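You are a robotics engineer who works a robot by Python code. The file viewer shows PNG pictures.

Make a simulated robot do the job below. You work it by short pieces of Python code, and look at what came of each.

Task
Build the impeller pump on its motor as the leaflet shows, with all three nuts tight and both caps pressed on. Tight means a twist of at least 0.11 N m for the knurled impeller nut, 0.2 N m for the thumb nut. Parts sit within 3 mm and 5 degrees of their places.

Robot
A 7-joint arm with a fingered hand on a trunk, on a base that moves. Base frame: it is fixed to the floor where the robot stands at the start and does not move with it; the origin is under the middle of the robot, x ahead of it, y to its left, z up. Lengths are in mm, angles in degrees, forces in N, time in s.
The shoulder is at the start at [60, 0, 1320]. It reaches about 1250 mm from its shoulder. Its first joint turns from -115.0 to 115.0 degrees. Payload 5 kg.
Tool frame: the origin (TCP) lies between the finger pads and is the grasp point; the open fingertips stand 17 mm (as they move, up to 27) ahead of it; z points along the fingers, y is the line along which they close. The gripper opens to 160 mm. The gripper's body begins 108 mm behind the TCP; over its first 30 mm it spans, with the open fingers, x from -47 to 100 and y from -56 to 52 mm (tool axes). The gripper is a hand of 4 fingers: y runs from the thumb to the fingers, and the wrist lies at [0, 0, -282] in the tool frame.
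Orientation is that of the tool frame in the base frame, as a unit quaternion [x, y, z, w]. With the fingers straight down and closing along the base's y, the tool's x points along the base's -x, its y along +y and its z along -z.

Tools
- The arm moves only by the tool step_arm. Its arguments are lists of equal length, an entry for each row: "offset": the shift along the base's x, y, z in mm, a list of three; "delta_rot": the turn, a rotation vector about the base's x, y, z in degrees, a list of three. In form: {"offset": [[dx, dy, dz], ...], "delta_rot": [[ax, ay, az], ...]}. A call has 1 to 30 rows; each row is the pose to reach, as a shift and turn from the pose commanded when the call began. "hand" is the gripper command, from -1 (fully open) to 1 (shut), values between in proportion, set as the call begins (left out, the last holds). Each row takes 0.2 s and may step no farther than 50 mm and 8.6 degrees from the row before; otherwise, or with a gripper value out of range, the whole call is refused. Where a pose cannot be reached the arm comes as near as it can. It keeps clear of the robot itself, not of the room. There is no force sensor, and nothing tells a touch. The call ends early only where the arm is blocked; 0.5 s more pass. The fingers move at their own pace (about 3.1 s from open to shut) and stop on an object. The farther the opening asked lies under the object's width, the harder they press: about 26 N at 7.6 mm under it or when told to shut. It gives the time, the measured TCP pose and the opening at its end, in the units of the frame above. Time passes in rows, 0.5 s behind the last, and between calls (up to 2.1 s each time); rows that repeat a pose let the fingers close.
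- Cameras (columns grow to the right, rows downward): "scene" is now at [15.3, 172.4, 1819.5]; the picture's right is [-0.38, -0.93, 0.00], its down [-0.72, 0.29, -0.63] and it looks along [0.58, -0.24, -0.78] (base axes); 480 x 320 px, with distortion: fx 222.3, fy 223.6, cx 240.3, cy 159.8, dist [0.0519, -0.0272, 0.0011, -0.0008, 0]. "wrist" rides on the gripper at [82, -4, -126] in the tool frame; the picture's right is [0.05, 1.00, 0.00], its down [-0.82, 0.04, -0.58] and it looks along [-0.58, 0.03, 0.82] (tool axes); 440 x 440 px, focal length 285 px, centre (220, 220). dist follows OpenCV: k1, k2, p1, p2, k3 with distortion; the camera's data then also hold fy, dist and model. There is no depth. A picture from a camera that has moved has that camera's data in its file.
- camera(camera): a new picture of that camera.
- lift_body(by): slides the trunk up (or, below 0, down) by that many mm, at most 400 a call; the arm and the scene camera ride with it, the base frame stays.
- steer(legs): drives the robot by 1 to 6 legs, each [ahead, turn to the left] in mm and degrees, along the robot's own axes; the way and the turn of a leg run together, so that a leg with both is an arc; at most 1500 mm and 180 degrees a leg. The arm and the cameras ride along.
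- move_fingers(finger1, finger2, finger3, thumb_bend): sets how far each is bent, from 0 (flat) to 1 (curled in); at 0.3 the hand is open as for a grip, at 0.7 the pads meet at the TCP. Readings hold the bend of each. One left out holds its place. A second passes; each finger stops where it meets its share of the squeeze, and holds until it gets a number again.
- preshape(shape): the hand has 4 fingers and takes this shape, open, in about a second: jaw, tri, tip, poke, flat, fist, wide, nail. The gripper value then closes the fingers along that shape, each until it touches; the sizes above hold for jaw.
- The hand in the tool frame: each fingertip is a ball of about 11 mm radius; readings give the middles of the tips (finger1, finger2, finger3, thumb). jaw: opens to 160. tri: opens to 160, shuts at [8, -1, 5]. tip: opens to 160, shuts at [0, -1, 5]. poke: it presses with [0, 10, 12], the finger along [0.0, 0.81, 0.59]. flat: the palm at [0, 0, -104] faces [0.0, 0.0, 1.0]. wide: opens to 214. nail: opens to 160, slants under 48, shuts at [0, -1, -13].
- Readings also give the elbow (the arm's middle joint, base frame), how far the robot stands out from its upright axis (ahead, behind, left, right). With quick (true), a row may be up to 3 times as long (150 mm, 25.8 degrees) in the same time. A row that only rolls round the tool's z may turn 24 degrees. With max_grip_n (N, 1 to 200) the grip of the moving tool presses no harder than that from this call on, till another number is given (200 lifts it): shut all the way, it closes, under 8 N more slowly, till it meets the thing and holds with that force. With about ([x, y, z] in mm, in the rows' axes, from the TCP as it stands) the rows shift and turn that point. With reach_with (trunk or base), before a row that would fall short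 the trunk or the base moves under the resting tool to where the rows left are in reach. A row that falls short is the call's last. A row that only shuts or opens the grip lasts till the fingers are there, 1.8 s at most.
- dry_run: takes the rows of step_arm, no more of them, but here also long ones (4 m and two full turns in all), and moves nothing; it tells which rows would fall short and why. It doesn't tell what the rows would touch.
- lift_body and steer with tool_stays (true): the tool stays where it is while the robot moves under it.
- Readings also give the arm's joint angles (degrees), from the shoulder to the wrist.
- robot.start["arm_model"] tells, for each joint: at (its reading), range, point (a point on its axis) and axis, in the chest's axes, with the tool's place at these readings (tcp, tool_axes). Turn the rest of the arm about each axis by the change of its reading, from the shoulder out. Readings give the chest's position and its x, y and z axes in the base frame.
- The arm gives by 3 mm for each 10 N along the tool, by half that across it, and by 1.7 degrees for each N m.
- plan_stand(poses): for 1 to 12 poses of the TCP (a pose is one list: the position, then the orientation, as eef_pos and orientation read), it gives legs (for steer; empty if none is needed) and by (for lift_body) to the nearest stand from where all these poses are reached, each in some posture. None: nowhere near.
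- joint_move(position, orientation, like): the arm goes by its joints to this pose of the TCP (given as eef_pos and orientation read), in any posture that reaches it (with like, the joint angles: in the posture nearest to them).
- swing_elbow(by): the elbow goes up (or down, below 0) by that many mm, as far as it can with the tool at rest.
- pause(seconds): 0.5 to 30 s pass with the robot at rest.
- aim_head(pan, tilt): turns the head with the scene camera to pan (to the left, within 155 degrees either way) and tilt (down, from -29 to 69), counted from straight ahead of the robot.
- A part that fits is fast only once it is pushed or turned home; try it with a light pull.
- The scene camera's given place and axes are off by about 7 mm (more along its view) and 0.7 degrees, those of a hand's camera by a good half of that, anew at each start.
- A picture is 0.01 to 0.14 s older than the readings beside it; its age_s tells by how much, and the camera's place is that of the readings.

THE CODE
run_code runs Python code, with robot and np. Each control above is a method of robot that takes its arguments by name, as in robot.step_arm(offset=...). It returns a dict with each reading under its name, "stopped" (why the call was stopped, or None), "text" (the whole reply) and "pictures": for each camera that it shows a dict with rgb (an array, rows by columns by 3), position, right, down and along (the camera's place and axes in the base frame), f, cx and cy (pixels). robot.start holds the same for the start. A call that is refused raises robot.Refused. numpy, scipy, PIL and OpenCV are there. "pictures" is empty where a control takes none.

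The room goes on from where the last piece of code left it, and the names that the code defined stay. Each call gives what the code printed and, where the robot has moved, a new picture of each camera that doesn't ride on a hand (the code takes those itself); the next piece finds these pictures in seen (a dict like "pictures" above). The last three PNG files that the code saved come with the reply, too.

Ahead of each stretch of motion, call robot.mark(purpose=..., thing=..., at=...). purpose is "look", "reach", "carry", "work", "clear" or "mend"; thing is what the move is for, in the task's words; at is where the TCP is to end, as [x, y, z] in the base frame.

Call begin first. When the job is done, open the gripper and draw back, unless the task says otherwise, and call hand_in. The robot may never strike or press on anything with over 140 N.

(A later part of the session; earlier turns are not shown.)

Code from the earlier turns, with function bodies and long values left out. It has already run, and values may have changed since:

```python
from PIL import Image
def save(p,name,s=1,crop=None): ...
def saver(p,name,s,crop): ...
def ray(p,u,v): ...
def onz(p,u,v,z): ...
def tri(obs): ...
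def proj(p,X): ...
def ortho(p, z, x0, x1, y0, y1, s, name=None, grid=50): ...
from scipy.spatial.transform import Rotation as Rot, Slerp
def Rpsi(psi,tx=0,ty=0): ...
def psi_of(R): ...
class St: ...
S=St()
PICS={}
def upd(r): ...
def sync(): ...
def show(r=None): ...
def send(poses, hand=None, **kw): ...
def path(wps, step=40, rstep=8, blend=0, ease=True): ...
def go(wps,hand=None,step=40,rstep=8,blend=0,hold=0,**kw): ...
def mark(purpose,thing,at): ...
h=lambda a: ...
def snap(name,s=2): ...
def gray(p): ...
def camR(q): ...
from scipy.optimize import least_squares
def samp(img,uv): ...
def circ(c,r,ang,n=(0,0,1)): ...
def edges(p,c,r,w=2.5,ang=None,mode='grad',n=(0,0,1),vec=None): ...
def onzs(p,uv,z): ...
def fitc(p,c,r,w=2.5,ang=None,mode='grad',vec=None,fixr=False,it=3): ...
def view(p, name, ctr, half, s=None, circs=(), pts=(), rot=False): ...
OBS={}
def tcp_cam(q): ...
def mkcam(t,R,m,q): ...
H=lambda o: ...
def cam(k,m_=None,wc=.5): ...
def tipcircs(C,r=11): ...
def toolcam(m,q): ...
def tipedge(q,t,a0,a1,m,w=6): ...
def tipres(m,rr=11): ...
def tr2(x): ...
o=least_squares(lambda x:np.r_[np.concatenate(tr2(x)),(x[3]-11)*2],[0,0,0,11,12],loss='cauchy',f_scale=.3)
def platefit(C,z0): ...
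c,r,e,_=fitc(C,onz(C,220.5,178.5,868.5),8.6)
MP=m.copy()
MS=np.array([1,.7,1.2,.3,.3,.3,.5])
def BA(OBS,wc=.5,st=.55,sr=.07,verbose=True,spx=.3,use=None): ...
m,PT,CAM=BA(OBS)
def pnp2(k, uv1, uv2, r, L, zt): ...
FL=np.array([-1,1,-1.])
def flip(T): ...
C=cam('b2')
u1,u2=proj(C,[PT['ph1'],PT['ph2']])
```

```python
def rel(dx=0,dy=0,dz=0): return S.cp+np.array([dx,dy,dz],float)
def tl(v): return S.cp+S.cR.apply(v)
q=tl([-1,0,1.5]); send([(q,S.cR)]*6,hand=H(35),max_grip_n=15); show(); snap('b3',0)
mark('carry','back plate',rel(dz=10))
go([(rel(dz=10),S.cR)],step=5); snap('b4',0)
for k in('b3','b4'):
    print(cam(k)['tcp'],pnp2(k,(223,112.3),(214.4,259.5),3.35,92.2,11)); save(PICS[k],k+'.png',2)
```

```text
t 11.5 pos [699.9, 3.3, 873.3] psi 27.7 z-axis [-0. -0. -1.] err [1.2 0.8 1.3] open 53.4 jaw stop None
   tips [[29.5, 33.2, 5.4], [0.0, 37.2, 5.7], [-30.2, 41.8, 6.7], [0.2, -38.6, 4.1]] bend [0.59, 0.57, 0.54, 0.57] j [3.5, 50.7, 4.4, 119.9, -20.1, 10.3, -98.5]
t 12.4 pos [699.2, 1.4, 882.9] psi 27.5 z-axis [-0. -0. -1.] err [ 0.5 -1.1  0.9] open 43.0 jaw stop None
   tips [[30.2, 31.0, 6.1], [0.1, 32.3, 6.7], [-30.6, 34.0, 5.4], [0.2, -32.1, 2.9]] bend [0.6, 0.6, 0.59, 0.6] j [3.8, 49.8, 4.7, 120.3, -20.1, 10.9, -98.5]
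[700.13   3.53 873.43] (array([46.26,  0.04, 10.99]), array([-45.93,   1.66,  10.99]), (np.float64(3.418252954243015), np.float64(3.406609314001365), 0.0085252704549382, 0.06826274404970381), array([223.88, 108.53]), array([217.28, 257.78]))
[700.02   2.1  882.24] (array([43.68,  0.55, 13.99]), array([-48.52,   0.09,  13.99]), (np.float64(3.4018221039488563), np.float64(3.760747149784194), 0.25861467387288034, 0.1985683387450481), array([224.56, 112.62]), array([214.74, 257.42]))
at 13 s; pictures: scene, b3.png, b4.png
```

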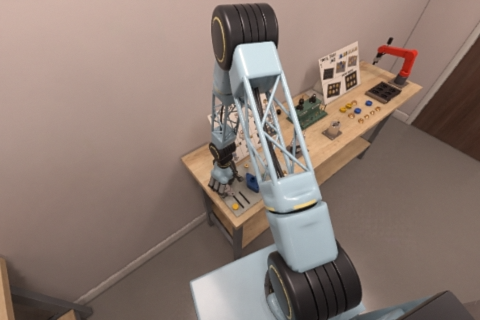

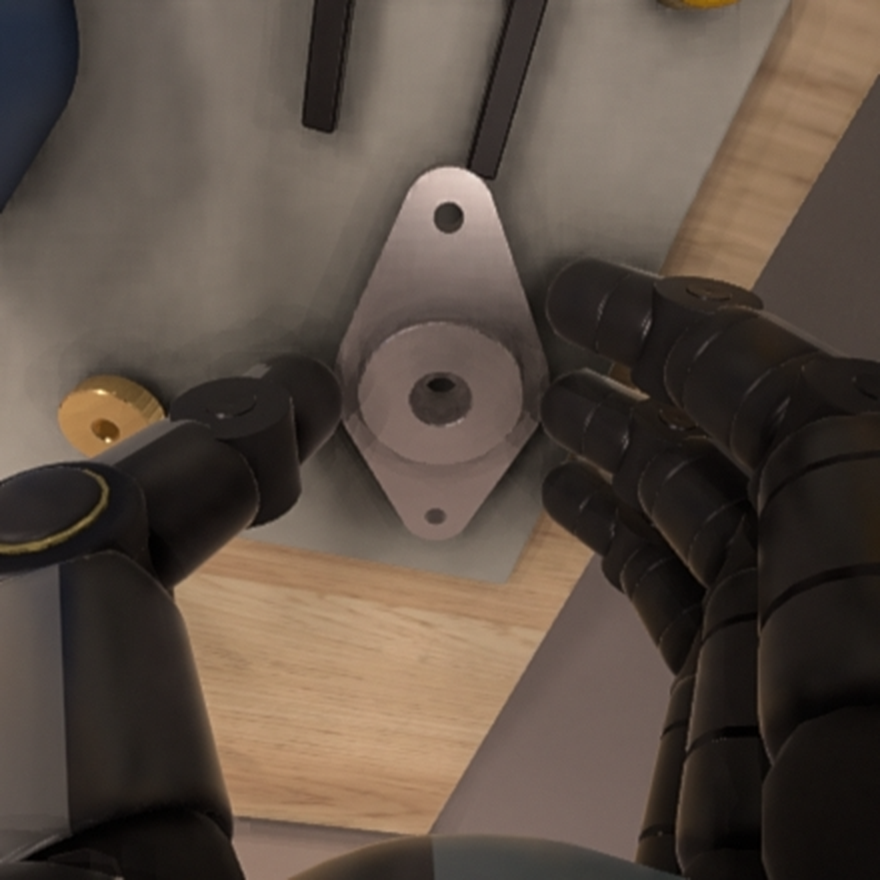

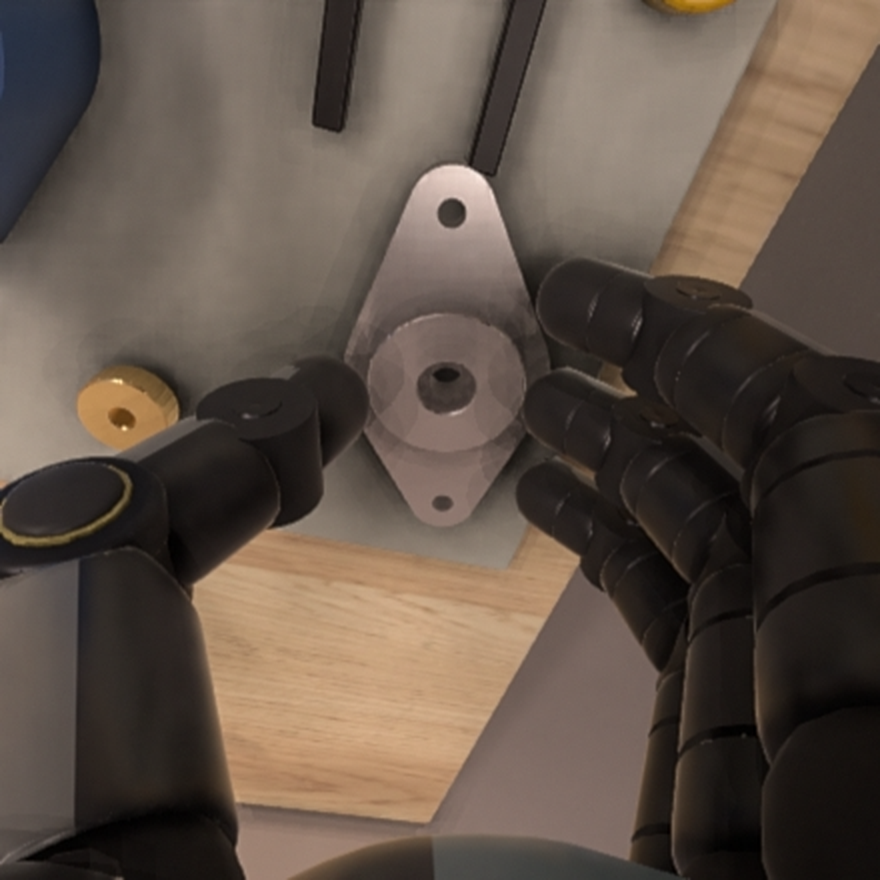

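```python
p=snap('b5',0); C=cam('b5')
print(C['tcp'],pnp2('b5',(225.6,106.3),(220.5,251.2),3.35,92.2,19))
view(C,'a.png',(220,180),110,5)
view(cam('b3'),'b.png',(220,190),110,5)
```

```text
[700.06   2.16 882.18] (array([45.53,  0.21, 18.04]), array([-46.61,   3.34,  18.04]), (np.float64(3.4317484520069175), np.float64(3.433576312806938), 0.03777383136387054, 0.07163856825956065), array([223.99, 106.23]), array([219.86, 251.32]))
at 13 s; pictures: a.png, b.png
```

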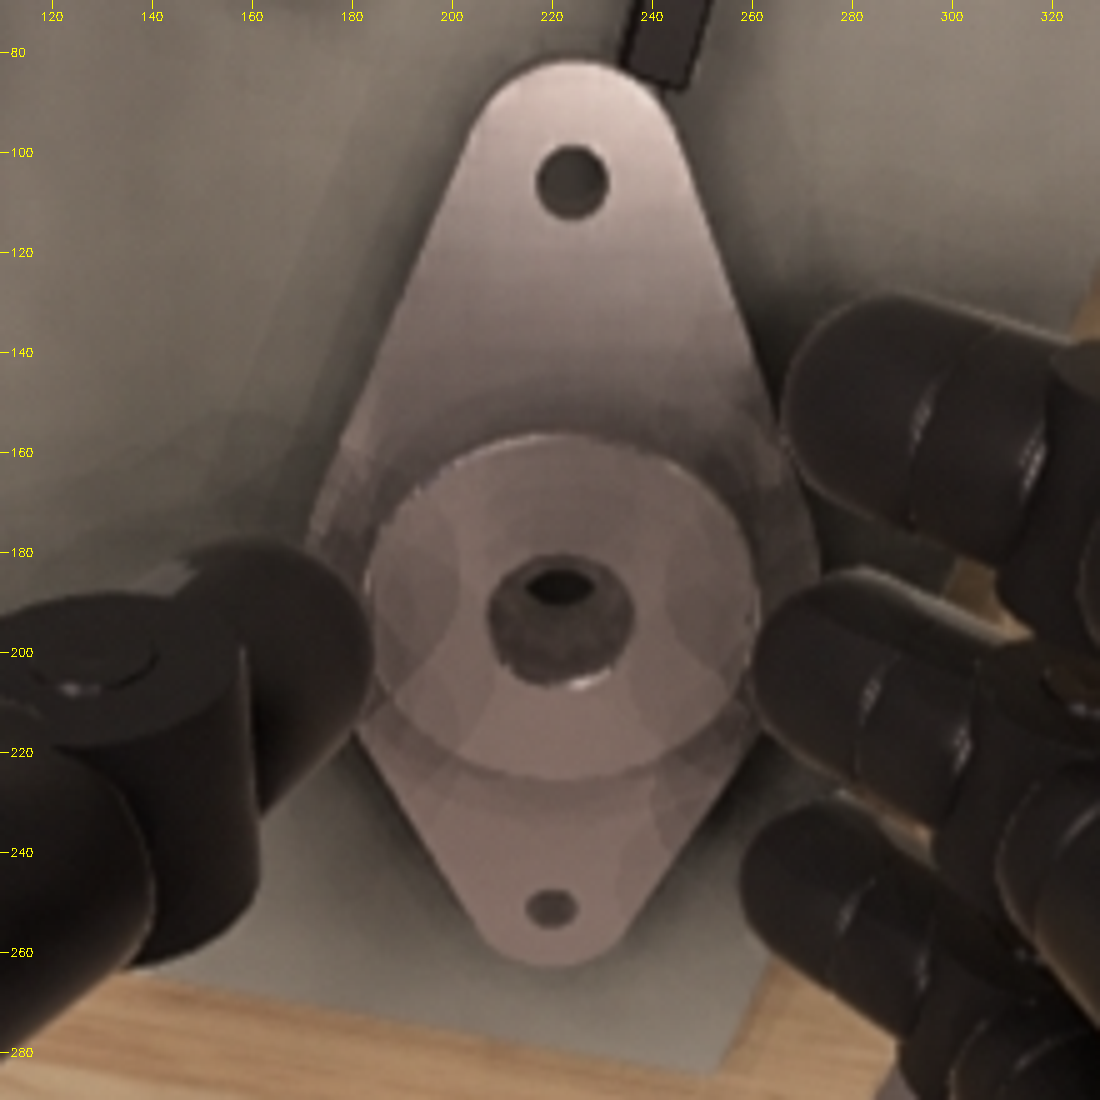

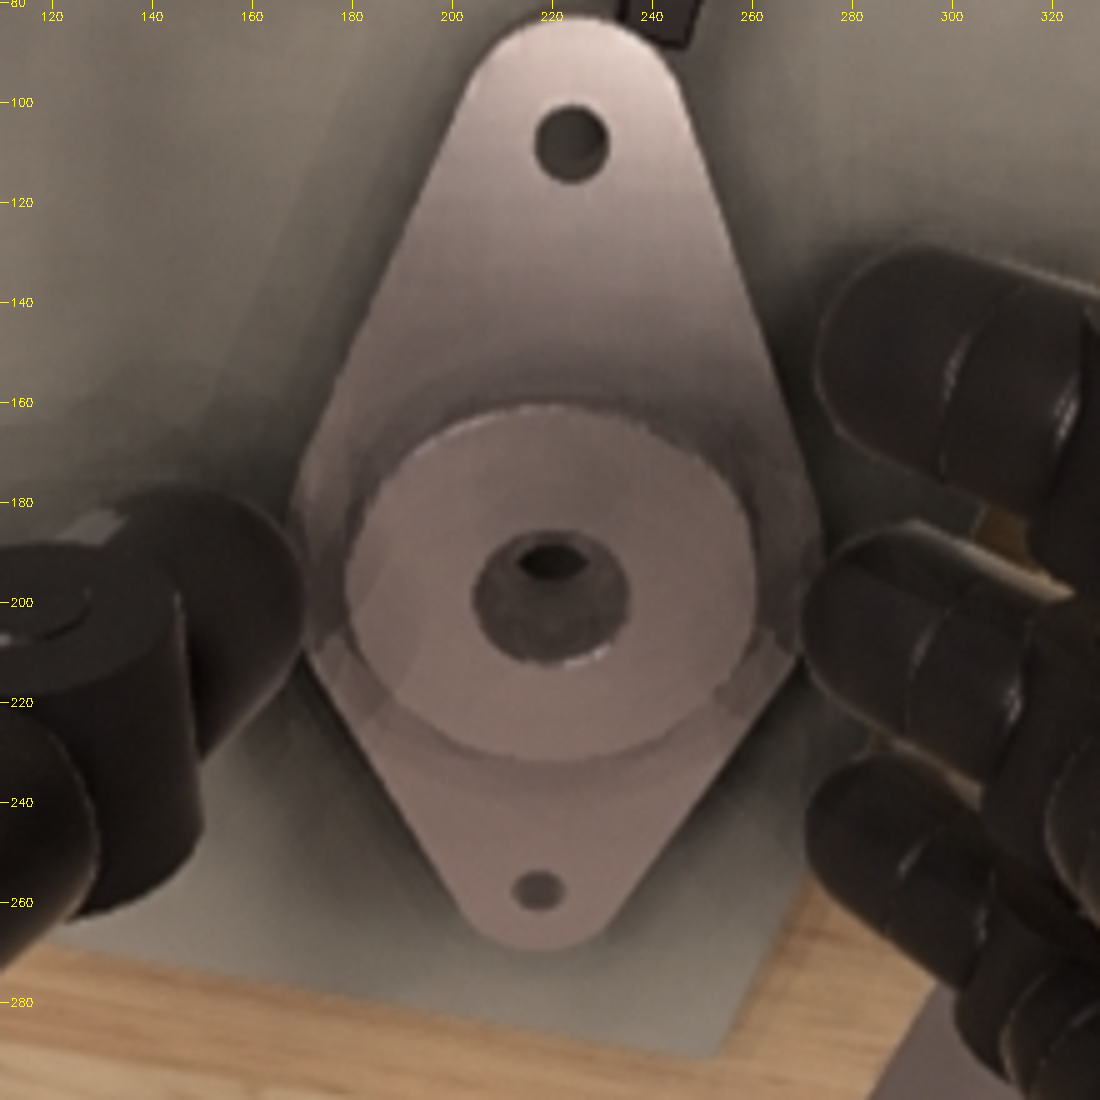

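```python
mark('mend','back plate',[699,2,898])
go([((698.3,2.5,898),Rpsi(27))],hand=H(60),step=8)
r=robot.preshape(shape='nail'); upd(r); show(); snap('c0',0)
send([(S.cp,S.cR)],hand=H(68)); show(); snap('c1',0)
for k in('c0','c1'):
    C=cam(k); view(C,k+'.png',(220,220),220,2,circs=tipcircs(C))
```

```text
t 13.8 pos [699.5, 3.2, 899.2] psi 27.1 z-axis [-0. -0. -1.] err [1.2 0.7 1.2] open 59.5 jaw stop None
   tips [[30.3, 39.7, 5.5], [0.8, 39.4, 6.2], [-29.6, 39.6, 5.8], [-0.4, -41.9, 3.9]] bend [0.55, 0.55, 0.55, 0.55] j [4.3, 47.8, 5.3, 121.0, -19.9, 12.1, -98.2]
t 14.7 pos [699.6, 3.2, 898.8] psi 27.1 z-axis [-0. -0. -1.] err [1.3 0.7 0.8] open 159.4 nail stop None
   tips [[29.3, 119.0, -9.9], [0.1, 89.1, 6.5], [-29.9, 121.1, -11.6], [-0.4, -91.2, 6.9]] bend [0.07, 0.31, 0.05, 0.3] j [4.3, 47.9, 5.4, 120.9, -19.9, 12.2, -98.2]
t 17.4 pos [699.6, 3.2, 898.8] psi 27.1 z-axis [-0. -0. -1.] err [1.3 0.7 0.8] open 68.0 nail stop None
   tips [[30.1, 123.2, -13.1], [0.3, 44.2, 3.3], [-29.8, 120.2, -11.5], [0.2, -46.4, 1.5]] bend [0.02, 0.54, 0.04, 0.5] j [4.3, 47.9, 5.4, 120.9, -19.9, 12.2, -98.2]
at 17 s; pictures: scene, c0.png, c1.png
```

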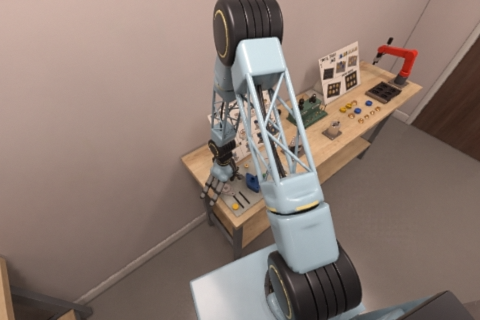

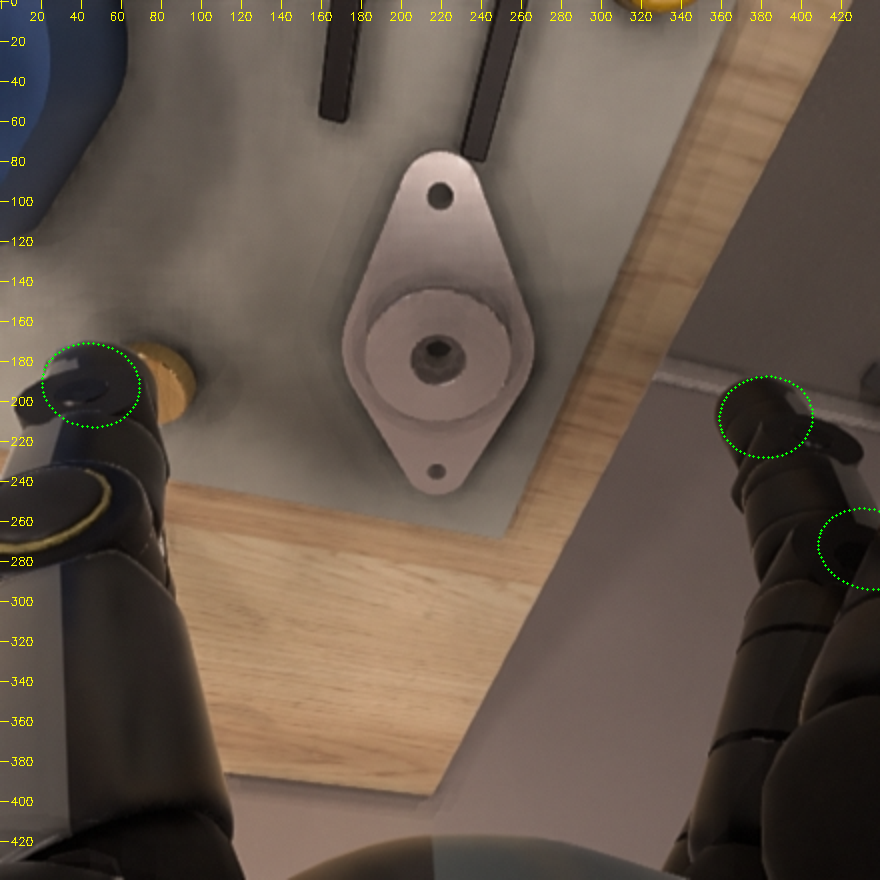

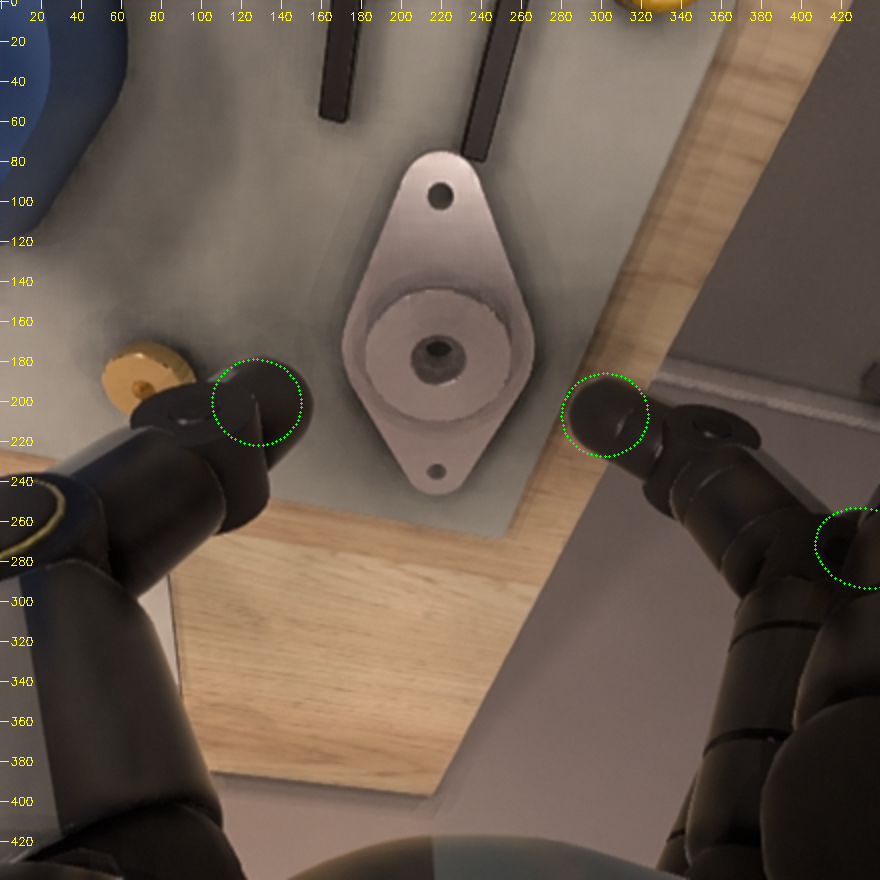

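```python
send([(S.cp,S.cR)],hand=H(59)); show(); snap('c2',0)
send([(S.cp,S.cR)],hand=H(48)); show(); snap('c3',0)
ims=[view(cam(k),None,(220,200),130,4,circs=tipcircs(cam(k)))[340:740] for k in('c1','c2','c3')]
Image.fromarray(np.vstack(ims)).save('a.png')
```

```text
t 18.7 pos [699.6, 3.2, 898.8] psi 27.1 z-axis [-0. -0. -1.] err [1.3 0.7 0.8] open 59.3 nail stop None
   tips [[30.1, 123.5, -13.9], [0.3, 38.6, -3.1], [-29.8, 121.4, -11.0], [-0.1, -41.0, -5.0]] bend [0.02, 0.58, 0.04, 0.45] j [4.3, 47.9, 5.4, 120.9, -19.9, 12.2, -98.2]
t 20.0 pos [699.6, 3.2, 898.8] psi 27.1 z-axis [-0. -0. -1.] err [1.3 0.7 0.8] open 47.9 nail stop None
   tips [[29.9, 121.7, -13.0], [0.0, 33.3, -10.3], [-30.2, 124.5, -14.3], [-0.3, -35.7, -12.8]] bend [0.03, 0.62, 0.02, 0.46] j [4.3, 47.9, 5.4, 120.9, -19.9, 12.2, -98.2]
at 20 s; pictures: scene, a.png
```

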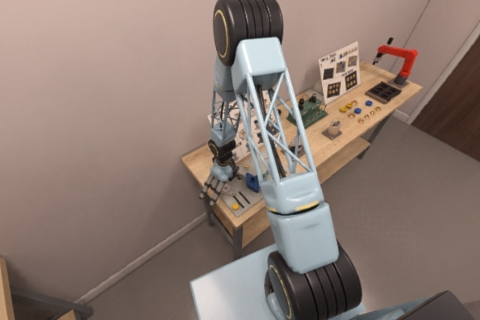

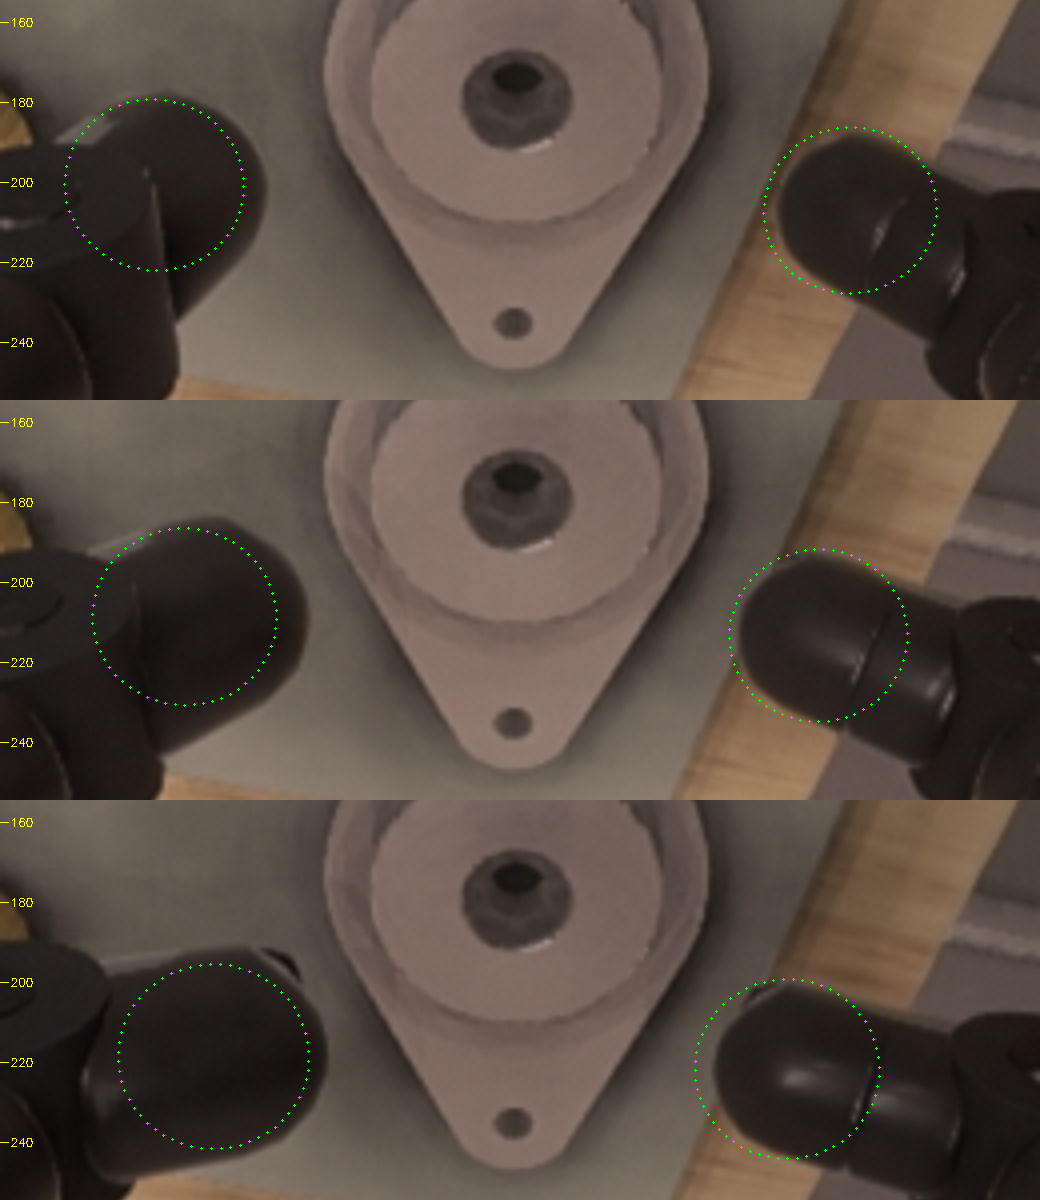

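```python
MP=np.r_[-0.8,-0.5,1.6,m[3:]]; MS=np.array([1,.8,1.2,.3,.3,.3,.5]); m,PT,CAM=BA(OBS,verbose=False)
T=toolcam(m,PICS['c3'])
def onx(T,u,v,x):
    o,d=ray(T,u,v); return o+d*(x-o[0])/d[0]
for uv in[(157,191.5),(164.5,196),(165,199),(277,204),(279,201.5),(284,199.5)]: print(uv,[onx(T,*uv,x) for x in(0,3,6)])
g=lambda im:(255*(im/255.)**.55).astype(np.uint8)
Image.fromarray(np.hstack([g(view(T,None,(150,212),35,10)),g(view(T,None,(288,212),35,10))])).save('a.png')
print({k:v for k,v in PT.items() if k in('ph1','ph2','pc','oring','washB','tnutB')})
```

```text
cost 29.9 mount [-0.49 -0.31  1.65 -0.34 -0.1  -0.23  0.09] sd [0.95 0.78 1.14 0.15 0.11 0.14 0.47]
(157, 191.5) [array([  0.  , -35.7 ,  12.55]), array([  3.  , -34.56,   7.48]), array([  6.  , -33.42,   2.4 ])]
(164.5, 196) [array([  0.  , -30.86,   8.17]), array([  3.  , -29.9 ,   3.26]), array([  6.  , -28.94,  -1.66])]
(165, 199) [array([  0.  , -30.11,   5.14]), array([  3.  , -29.18,   0.33]), array([  6.  , -28.24,  -4.47])]
(277, 204) [array([ 0.  , 30.12,  5.51]), array([ 3.  , 28.82,  0.7 ]), array([ 6.  , 27.52, -4.12])]
(279, 201.5) [array([ 0.  , 31.65,  8.2 ]), array([ 3.  , 30.3 ,  3.28]), array([ 6.  , 28.95, -1.63])]
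(284, 199.5) [array([ 0.  , 34.85, 10.58]), array([ 3.  , 33.38,  5.57]), array([ 6.  , 31.91,  0.57])]
{'oring': array([ 777.12, -271.51,  858.75]), 'washB': array([ 817.95, -183.27,  859.75]), 'tnutB': array([754.46, -73.14, 869.18]), 'ph1': array([659.4 , -21.24, 863.  ]), 'ph2': array([741.51,  21.4 , 863.2 ]), 'pc': array([700.41,  -0.05, 866.77])}
at 20 s; pictures: a.png
```

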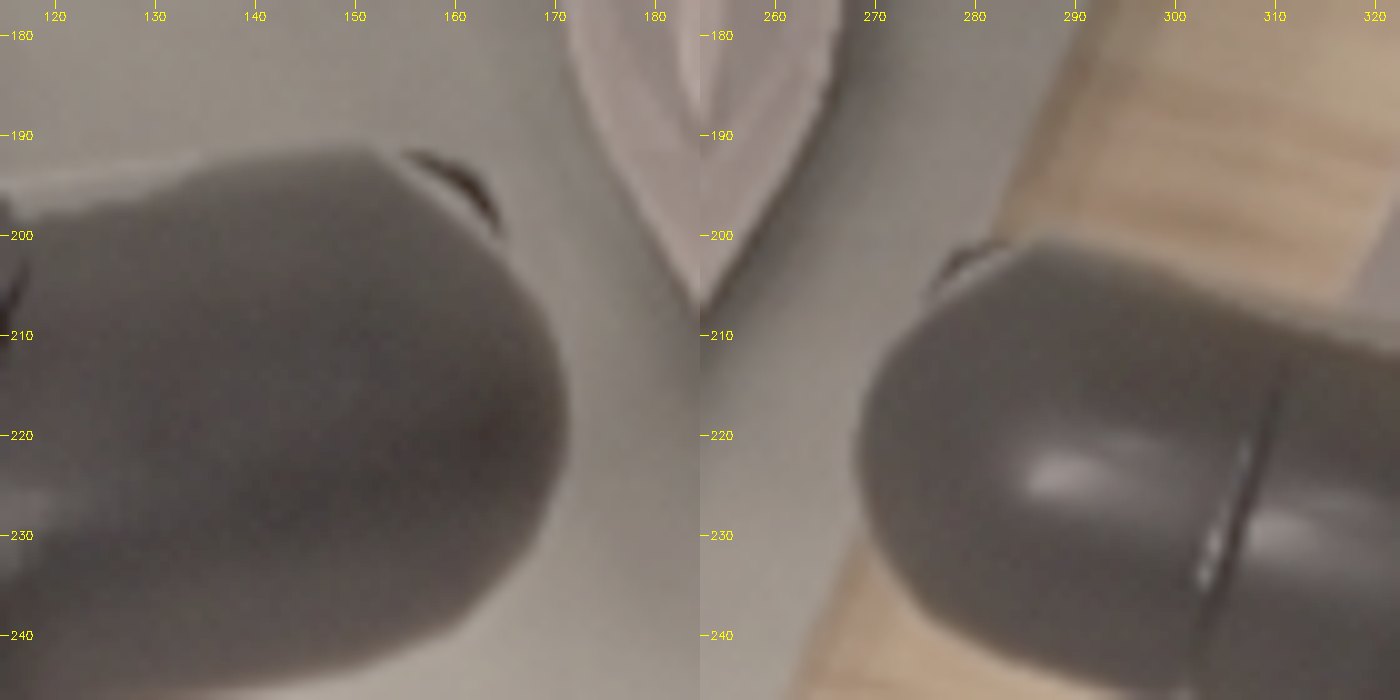

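```python
ims=[]
for k,nm in (('a4','ph2'),('b1','ph1'),('a3','ph1')):
    C=CAM[k]; c=PT[nm]; u=proj(C,c)[0]
    ims.append(g(view(C,None,u,11,20,circs=[(c,3.4),(c-[0,0,6],3.4)])))
ims2=[]
for k in('a4','b1','a3'):
    C=CAM[k]; c=PT['pc']; u=proj(C,c)[0]
    ims2.append(g(view(C,None,u,20,11,circs=[(c,8.4),(c-[0,0,9.6],4.5)])))
Image.fromarray(np.vstack([np.hstack(ims),np.hstack(ims2)])).save('a.png')
C=CAM['a3']; c=(PT['ph1']+PT['ph2'])/2
view(C,'b.png',proj(C,c)[0],65,8,circs=[(c,29.6),(c-[0,0,6],29.6)])
```

```text
at 20 s; pictures: a.png, b.png
```

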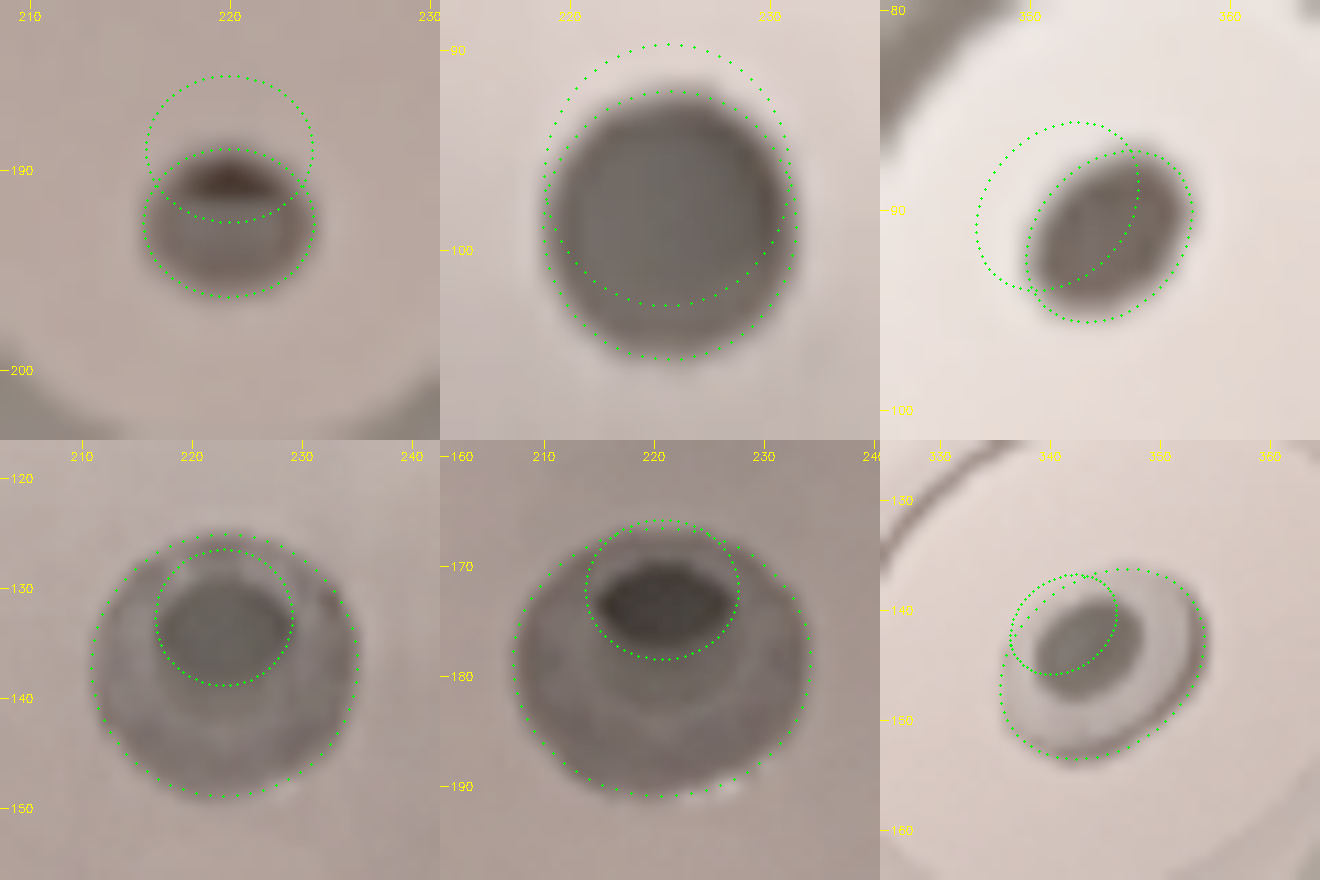

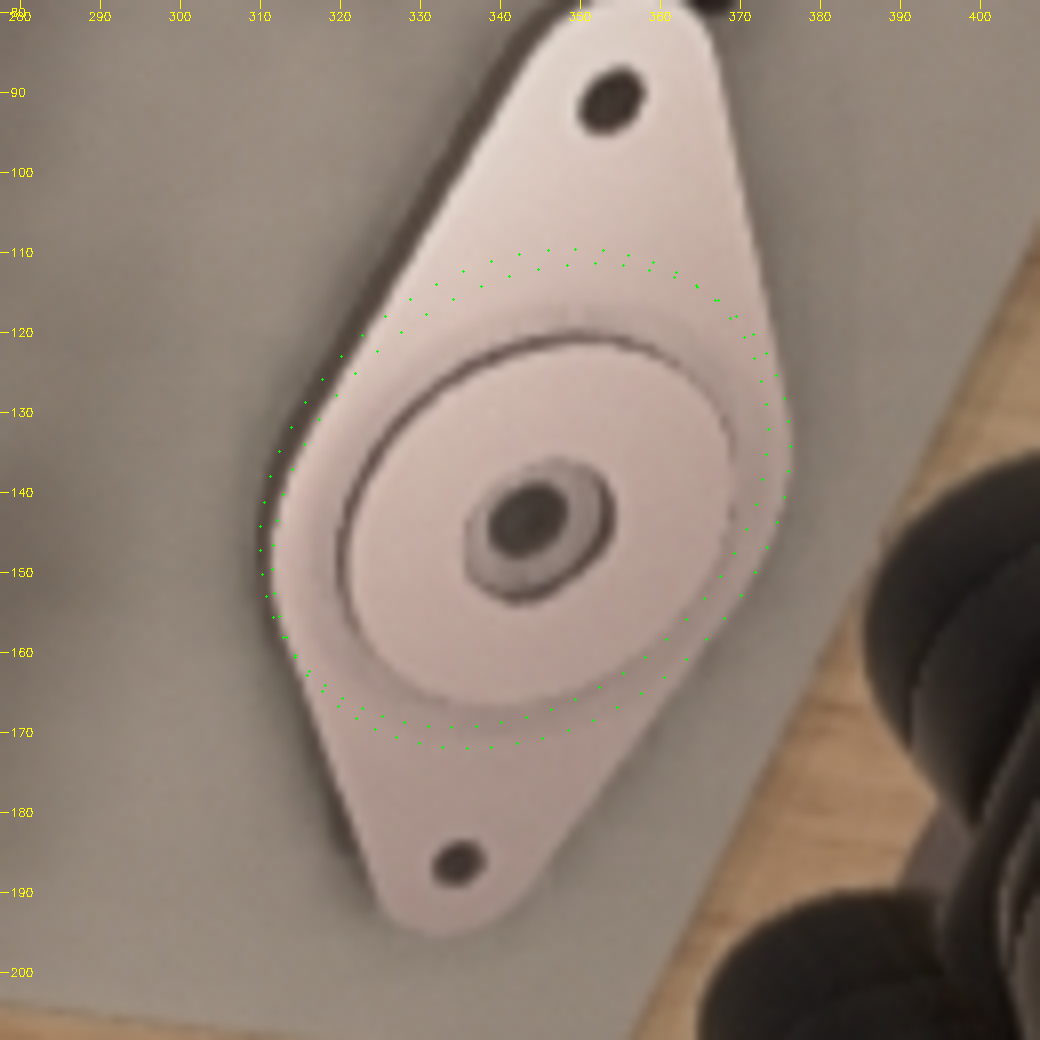

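```python
def boss(k,uv,zt,r=21.85):
    T=flip(toolcam(m,PICS[k])); c=onz(T,*uv,-zt)
    for i in range(3):
        c,rr,e,_=fitc(T,c,r,w=3 if i==0 else 1.5); o=T['position']; c=o+(c-o)*r/rr
    return c*FL,round(e,2)
print(boss('b2',(217,199),6.5),boss('b3',(219,196),6.5),boss('b5',(221,190),15),boss('c3',(218.5,177),32))
print(pnp2('c3',(220,98),(218,235),3.35,92.2,36)[:2])
r=robot.preshape(shape='tip'); upd(r)
mark('mend','back plate',[700,1,872])
send([(S.cp,S.cR)]*1,hand=H(90))
go([((699.3,0.6,880),Rpsi(27)),((699.3,0.6,871.3),Rpsi(27))],hand=H(65),step=9); snap('c4',0)
print(boss('c4',(217,200),5),pnp2('c4',(223,112),(214,259),3.35,92.2,9)[:2]); save(PICS['c4'],'a.png',2)
```

```text
(array([ 0.2 , -1.91,  4.82]), 0.15) (array([ 2.05, -0.86,  4.41]), 0.12) (array([ 1.64,  0.1 , 10.93]), 0.07) (array([ 1.02, -1.72, 28.28]), 0.14)
(array([46.1 , -3.46, 33.43]), array([-46.03,   0.22,  33.43]))
t 24.2 pos [700.8, -2.3, 873.6] psi 27.1 z-axis [-0. -0. -1.] err [ 1.5 -2.9  2.3] open 61.9 tip stop None
   tips [[30.1, 119.2, -9.4], [-0.2, 40.6, 5.9], [-31.0, 122.7, -14.3], [-0.5, -44.6, 3.8]] bend [0.05, 0.56, 0.03, 0.54] j [3.9, 50.7, 4.5, 119.8, -20.5, 10.3, -97.9]
(array([ 1.02, -2.41,  4.56]), 0.18) (array([46.13, -0.56,  7.79]), array([-46.  ,  -3.99,   7.79]))
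at 24 s; pictures: scene, a.png
```

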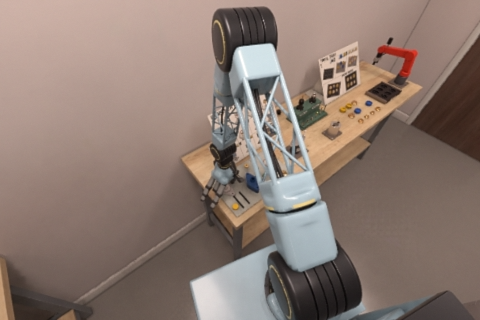

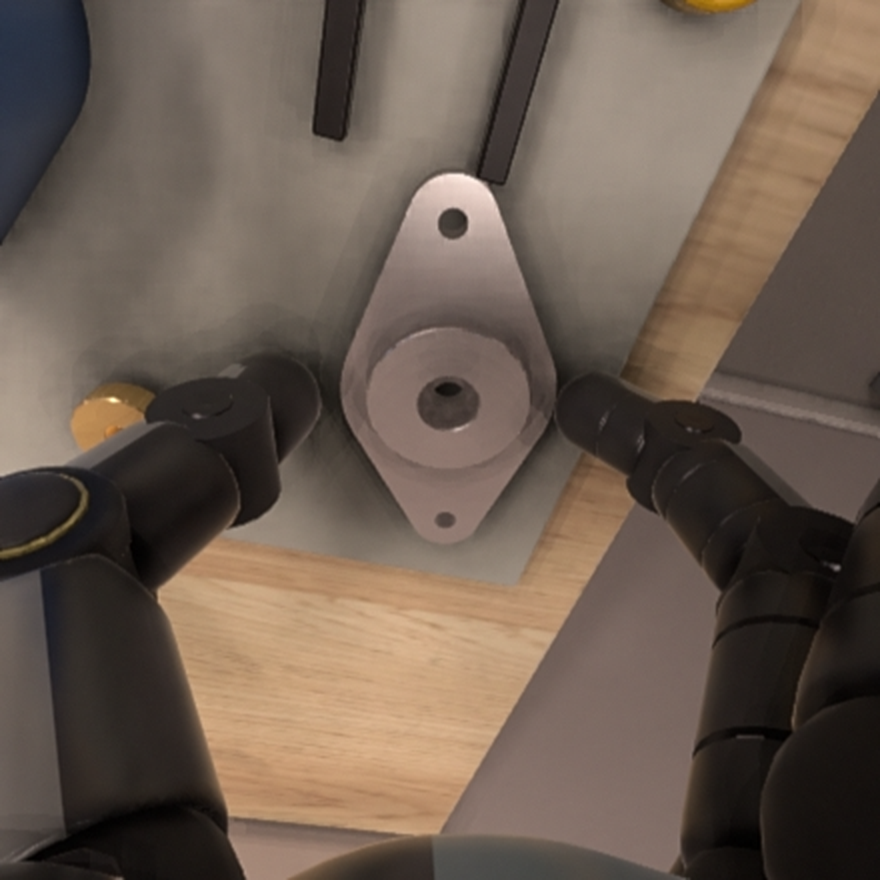

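```python
print(boss('c4',(224,197),4),pnp2('c4',(226,111.3),(222,259.6),3.35,92.2,9)[:2])
q=tl([0,2,0]); send([(q,S.cR)]*1,hand=1,max_grip_n=8); show(); r=robot.pause(seconds=.5); upd(r); show(); snap('c5',0)
view(cam('c5'),'a.png',(220,190),110,5)
```

```text
(array([0.72, 1.17, 4.44]), 0.11) (array([45.73, -0.51,  9.34]), array([-46.4 ,   3.18,   9.34]))
t 24.8 pos [700.4, 1.0, 873.5] psi 26.8 z-axis [-0.   -0.01 -1.  ] err [ 2.  -1.4  2.2] open 53.4 tip stop None
   tips [[29.3, 110.6, -2.4], [0.1, 33.1, 5.4], [-30.5, 109.3, -2.9], [0.2, -40.6, 3.6]] bend [0.12, 0.58, 0.16, 0.56] j [3.5, 50.7, 4.2, 120.0, -20.4, 10.1, -97.6]
t 25.3 pos [700.4, 1.0, 873.7] psi 26.8 z-axis [-0.   -0.01 -1.  ] err [ 2.  -1.4  2.4] open 52.6 tip stop None
   tips [[30.5, 111.7, -3.4], [0.1, 33.1, 5.4], [-29.9, 107.1, -2.2], [0.2, -40.6, 3.6]] bend [0.12, 0.58, 0.16, 0.56] j [3.4, 50.7, 4.2, 120.0, -20.4, 10.1, -97.6]
at 25 s; pictures: scene, a.png
```

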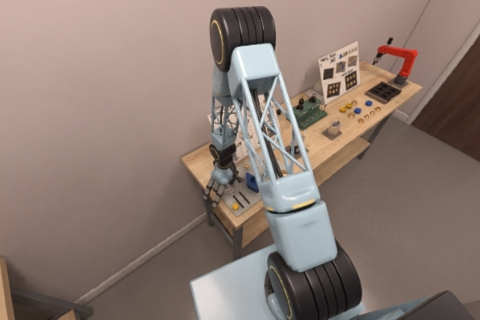

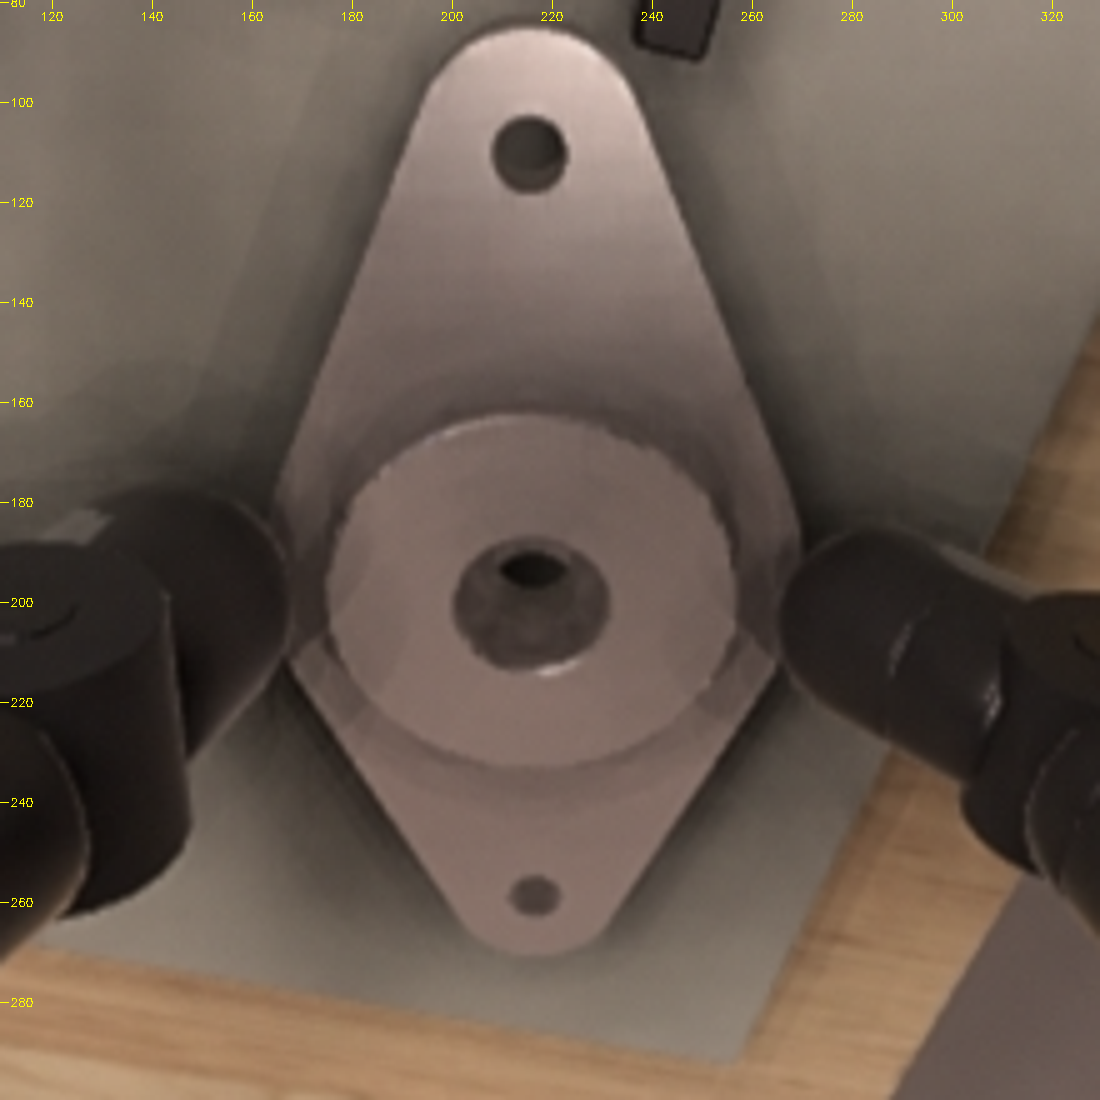

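```python
print(boss('c5',(216,197),4),pnp2('c5',(215.5,110.3),(216.5,258.6),3.35,92.2,9)[:2])
mark('carry','back plate',rel(dz=8))
go([(rel(dz=8),S.cR)],step=2.7); snap('c6',0)
print(boss('c6',(216,197),4),pnp2('c6',(215.5,110.3),(216.5,258.6),3.35,92.2,9)[:2])
view(cam('c6'),'a.png',(220,190),110,5)
```

```text
(array([ 0.89, -3.01,  4.62]), 0.11) (array([45.73, -5.34,  9.77]), array([-46.33,  -0.42,   9.77]))
t 26.6 pos [698.6, 1.6, 880.8] psi 27.1 z-axis [-0.   -0.01 -1.  ] err [ 0.2 -0.8  1.5] open 40.2 tip stop None
   tips [[29.8, 110.8, -3.6], [0.6, 26.5, 4.9], [-29.6, 103.8, 0.5], [-0.1, -31.9, 3.4]] bend [0.13, 0.62, 0.19, 0.6] j [3.7, 49.9, 4.6, 120.3, -20.4, 10.7, -97.6]
(array([ 0.65, -4.04,  9.71]), 0.13) (array([47.53, -7.14,  6.01]), array([-44.3 ,   1.06,   6.01]))
at 27 s; pictures: scene, a.png
```

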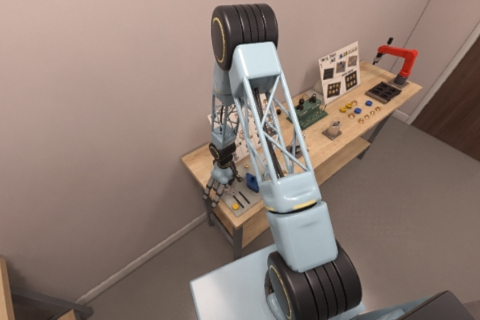

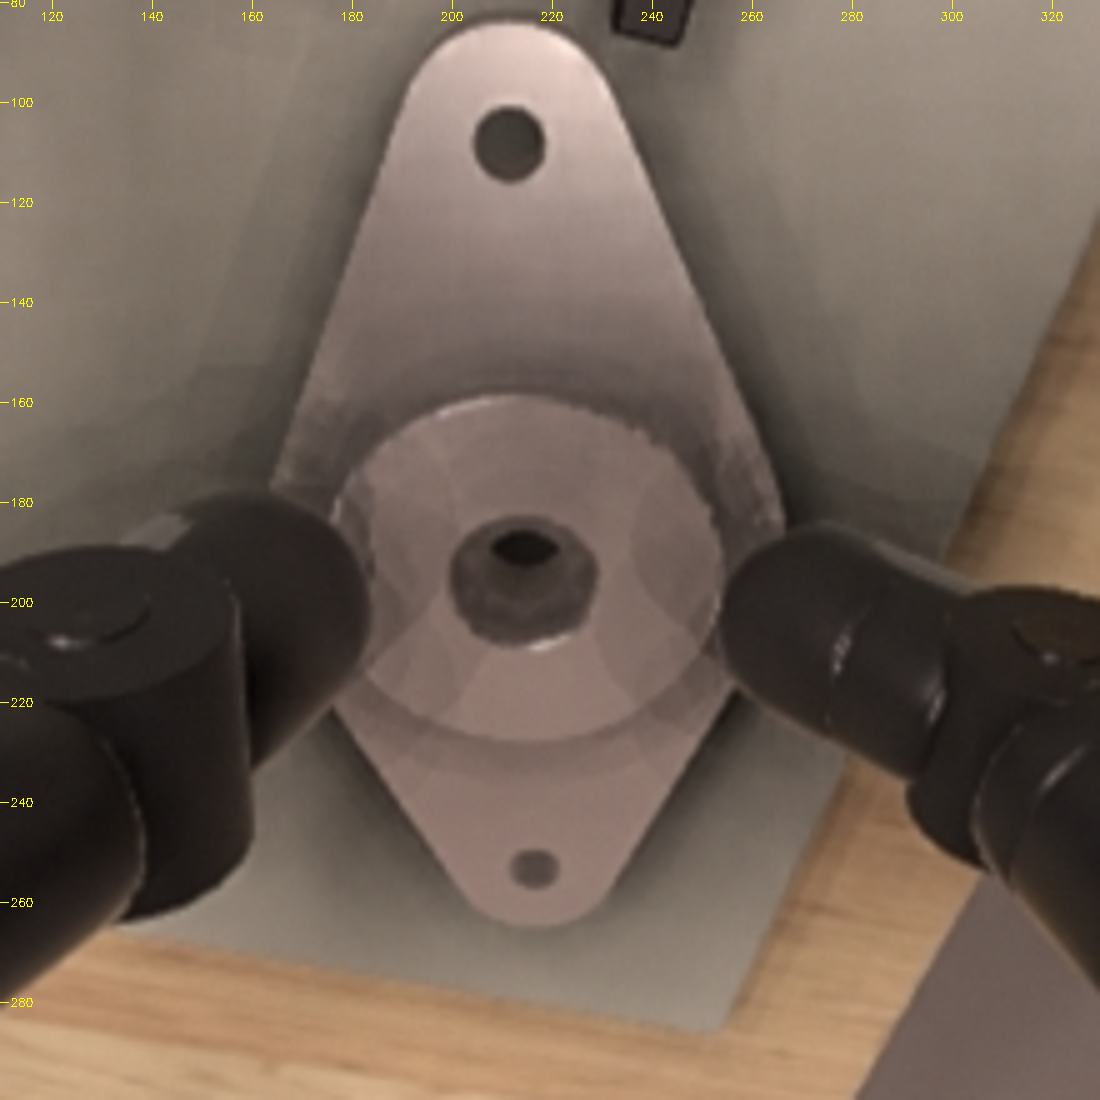

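```python
mark('mend','back plate',[699.5,-1.7,862])
go([((698.6,-1,893),Rpsi(25))],hand=H(60),step=7)
r=robot.preshape(shape='nail'); upd(r)
send([(S.cp,S.cR)],hand=H(90))
go([((698.6,-1,876),Rpsi(24))],hand=H(57),step=5); snap('c7',0)
C=cam('c7'); uv=proj(C,[699.8,-2.3,866.7])[0]; print(uv,boss('c7',uv,9))
view(C,'a.png',(220,190),110,5)
```

```text
t 27.9 pos [700.9, -0.5, 893.9] psi 25.3 z-axis [-0. -0. -1.] err [2.3 0.5 0.9] open 58.5 tip stop None
   tips [[29.4, 123.3, -13.2], [-0.2, 40.5, 7.3], [-30.0, 117.4, -7.6], [-0.4, -42.3, 3.7]] bend [0.02, 0.55, 0.07, 0.55] j [4.2, 48.4, 4.9, 120.9, -19.8, 11.7, -96.8]
t 32.6 pos [699.6, -0.6, 877.1] psi 24.2 z-axis [-0.   -0.01 -1.  ] err [1.  0.4 1.1] open 58.3 nail stop None
   tips [[30.0, 120.3, -11.5], [-0.6, 36.8, -4.3], [-30.5, 122.3, -12.5], [-0.1, -40.1, -5.0]] bend [0.04, 0.59, 0.03, 0.44] j [3.6, 50.3, 4.1, 120.2, -19.6, 10.4, -95.9]
[217.53 196.24] (array([-1.18, -1.36,  7.34]), 0.12)
at 33 s; pictures: scene, a.png
```

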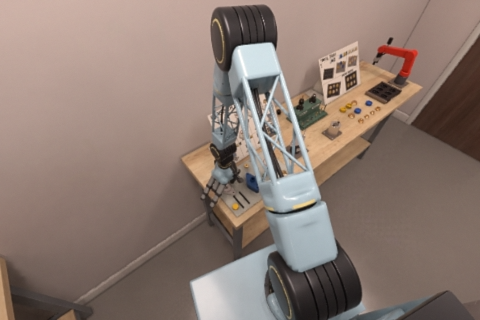

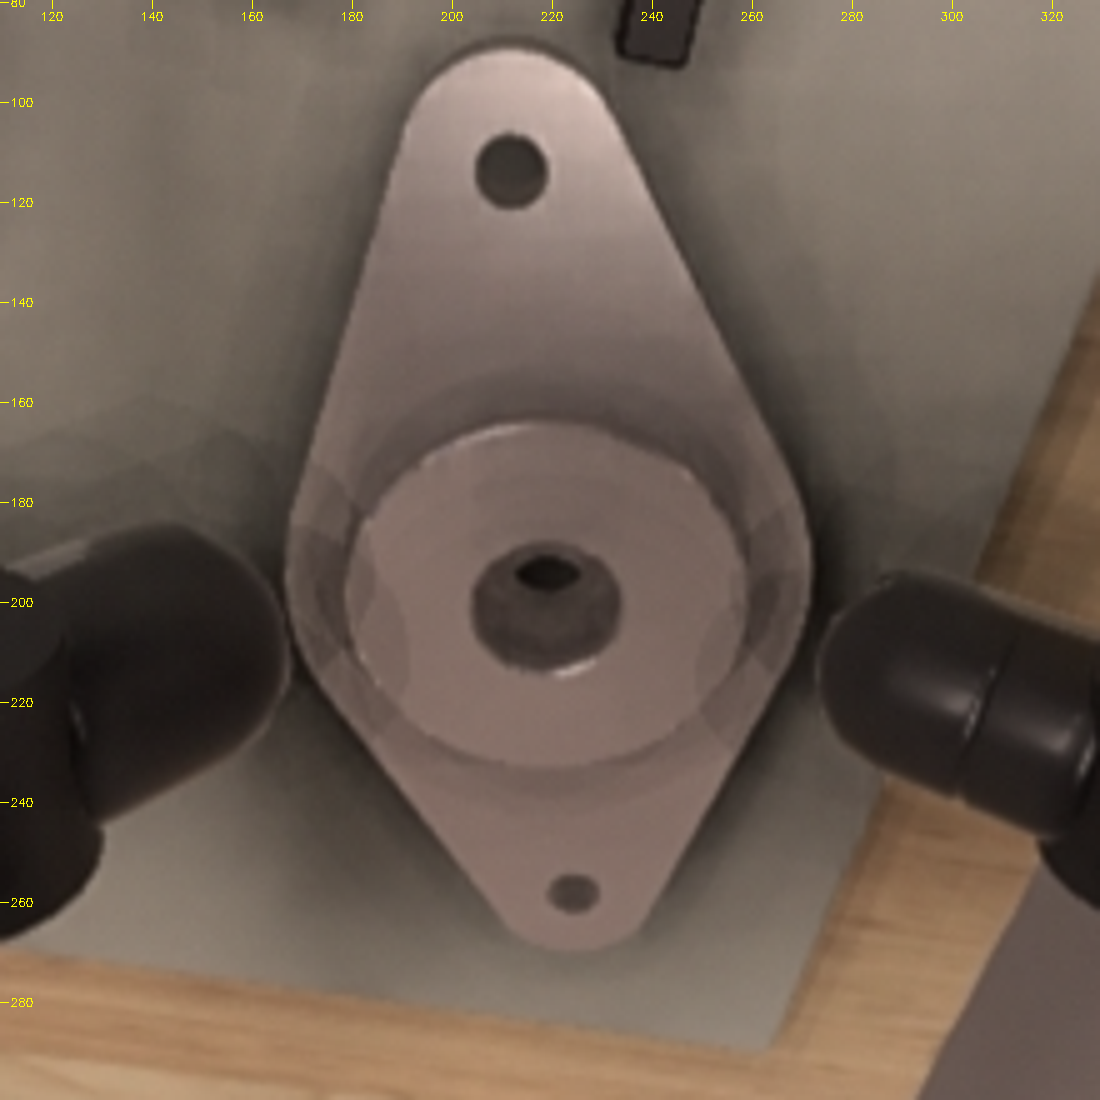

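```python
a,b=pnp2('c7',(212,113.7),(224.3,258),3.35,92.2,12)[:2]; print(a,b,np.degrees(np.arctan2(b[1]-a[1],a[0]-b[0])))
go([((699.6,-1,861.5),Rpsi(31.5))],step=5); snap('c8',0)
C=cam('c8'); uv=proj(C,[700.5,-1.7,866.7])[0]; print(C['tcp'],uv,boss('c8',uv,-4))
view(C,'a.png',(220,200),110,5)
```

```text
[43.42 -6.98 12.38] [-48.04   4.7   12.38] 7.279979813618023
t 33.9 pos [701.2, -1.9, 862.8] psi 31.5 z-axis [-0. -0. -1.] err [ 1.6 -0.9  1.3] open 56.7 nail stop None
   tips [[30.0, 120.3, -11.5], [0.3, 38.1, -4.8], [-30.2, 125.1, -15.0], [0.6, -41.3, -7.3]] bend [0.04, 0.58, 0.01, 0.42] j [4.0, 52.0, 4.5, 119.4, -23.4, 9.6, -99.6]
[700.71  -1.66 863.21] [221.55 210.33] (array([ 0.3 , -0.63, -6.58]), 0.13)
at 34 s; pictures: scene, a.png
```

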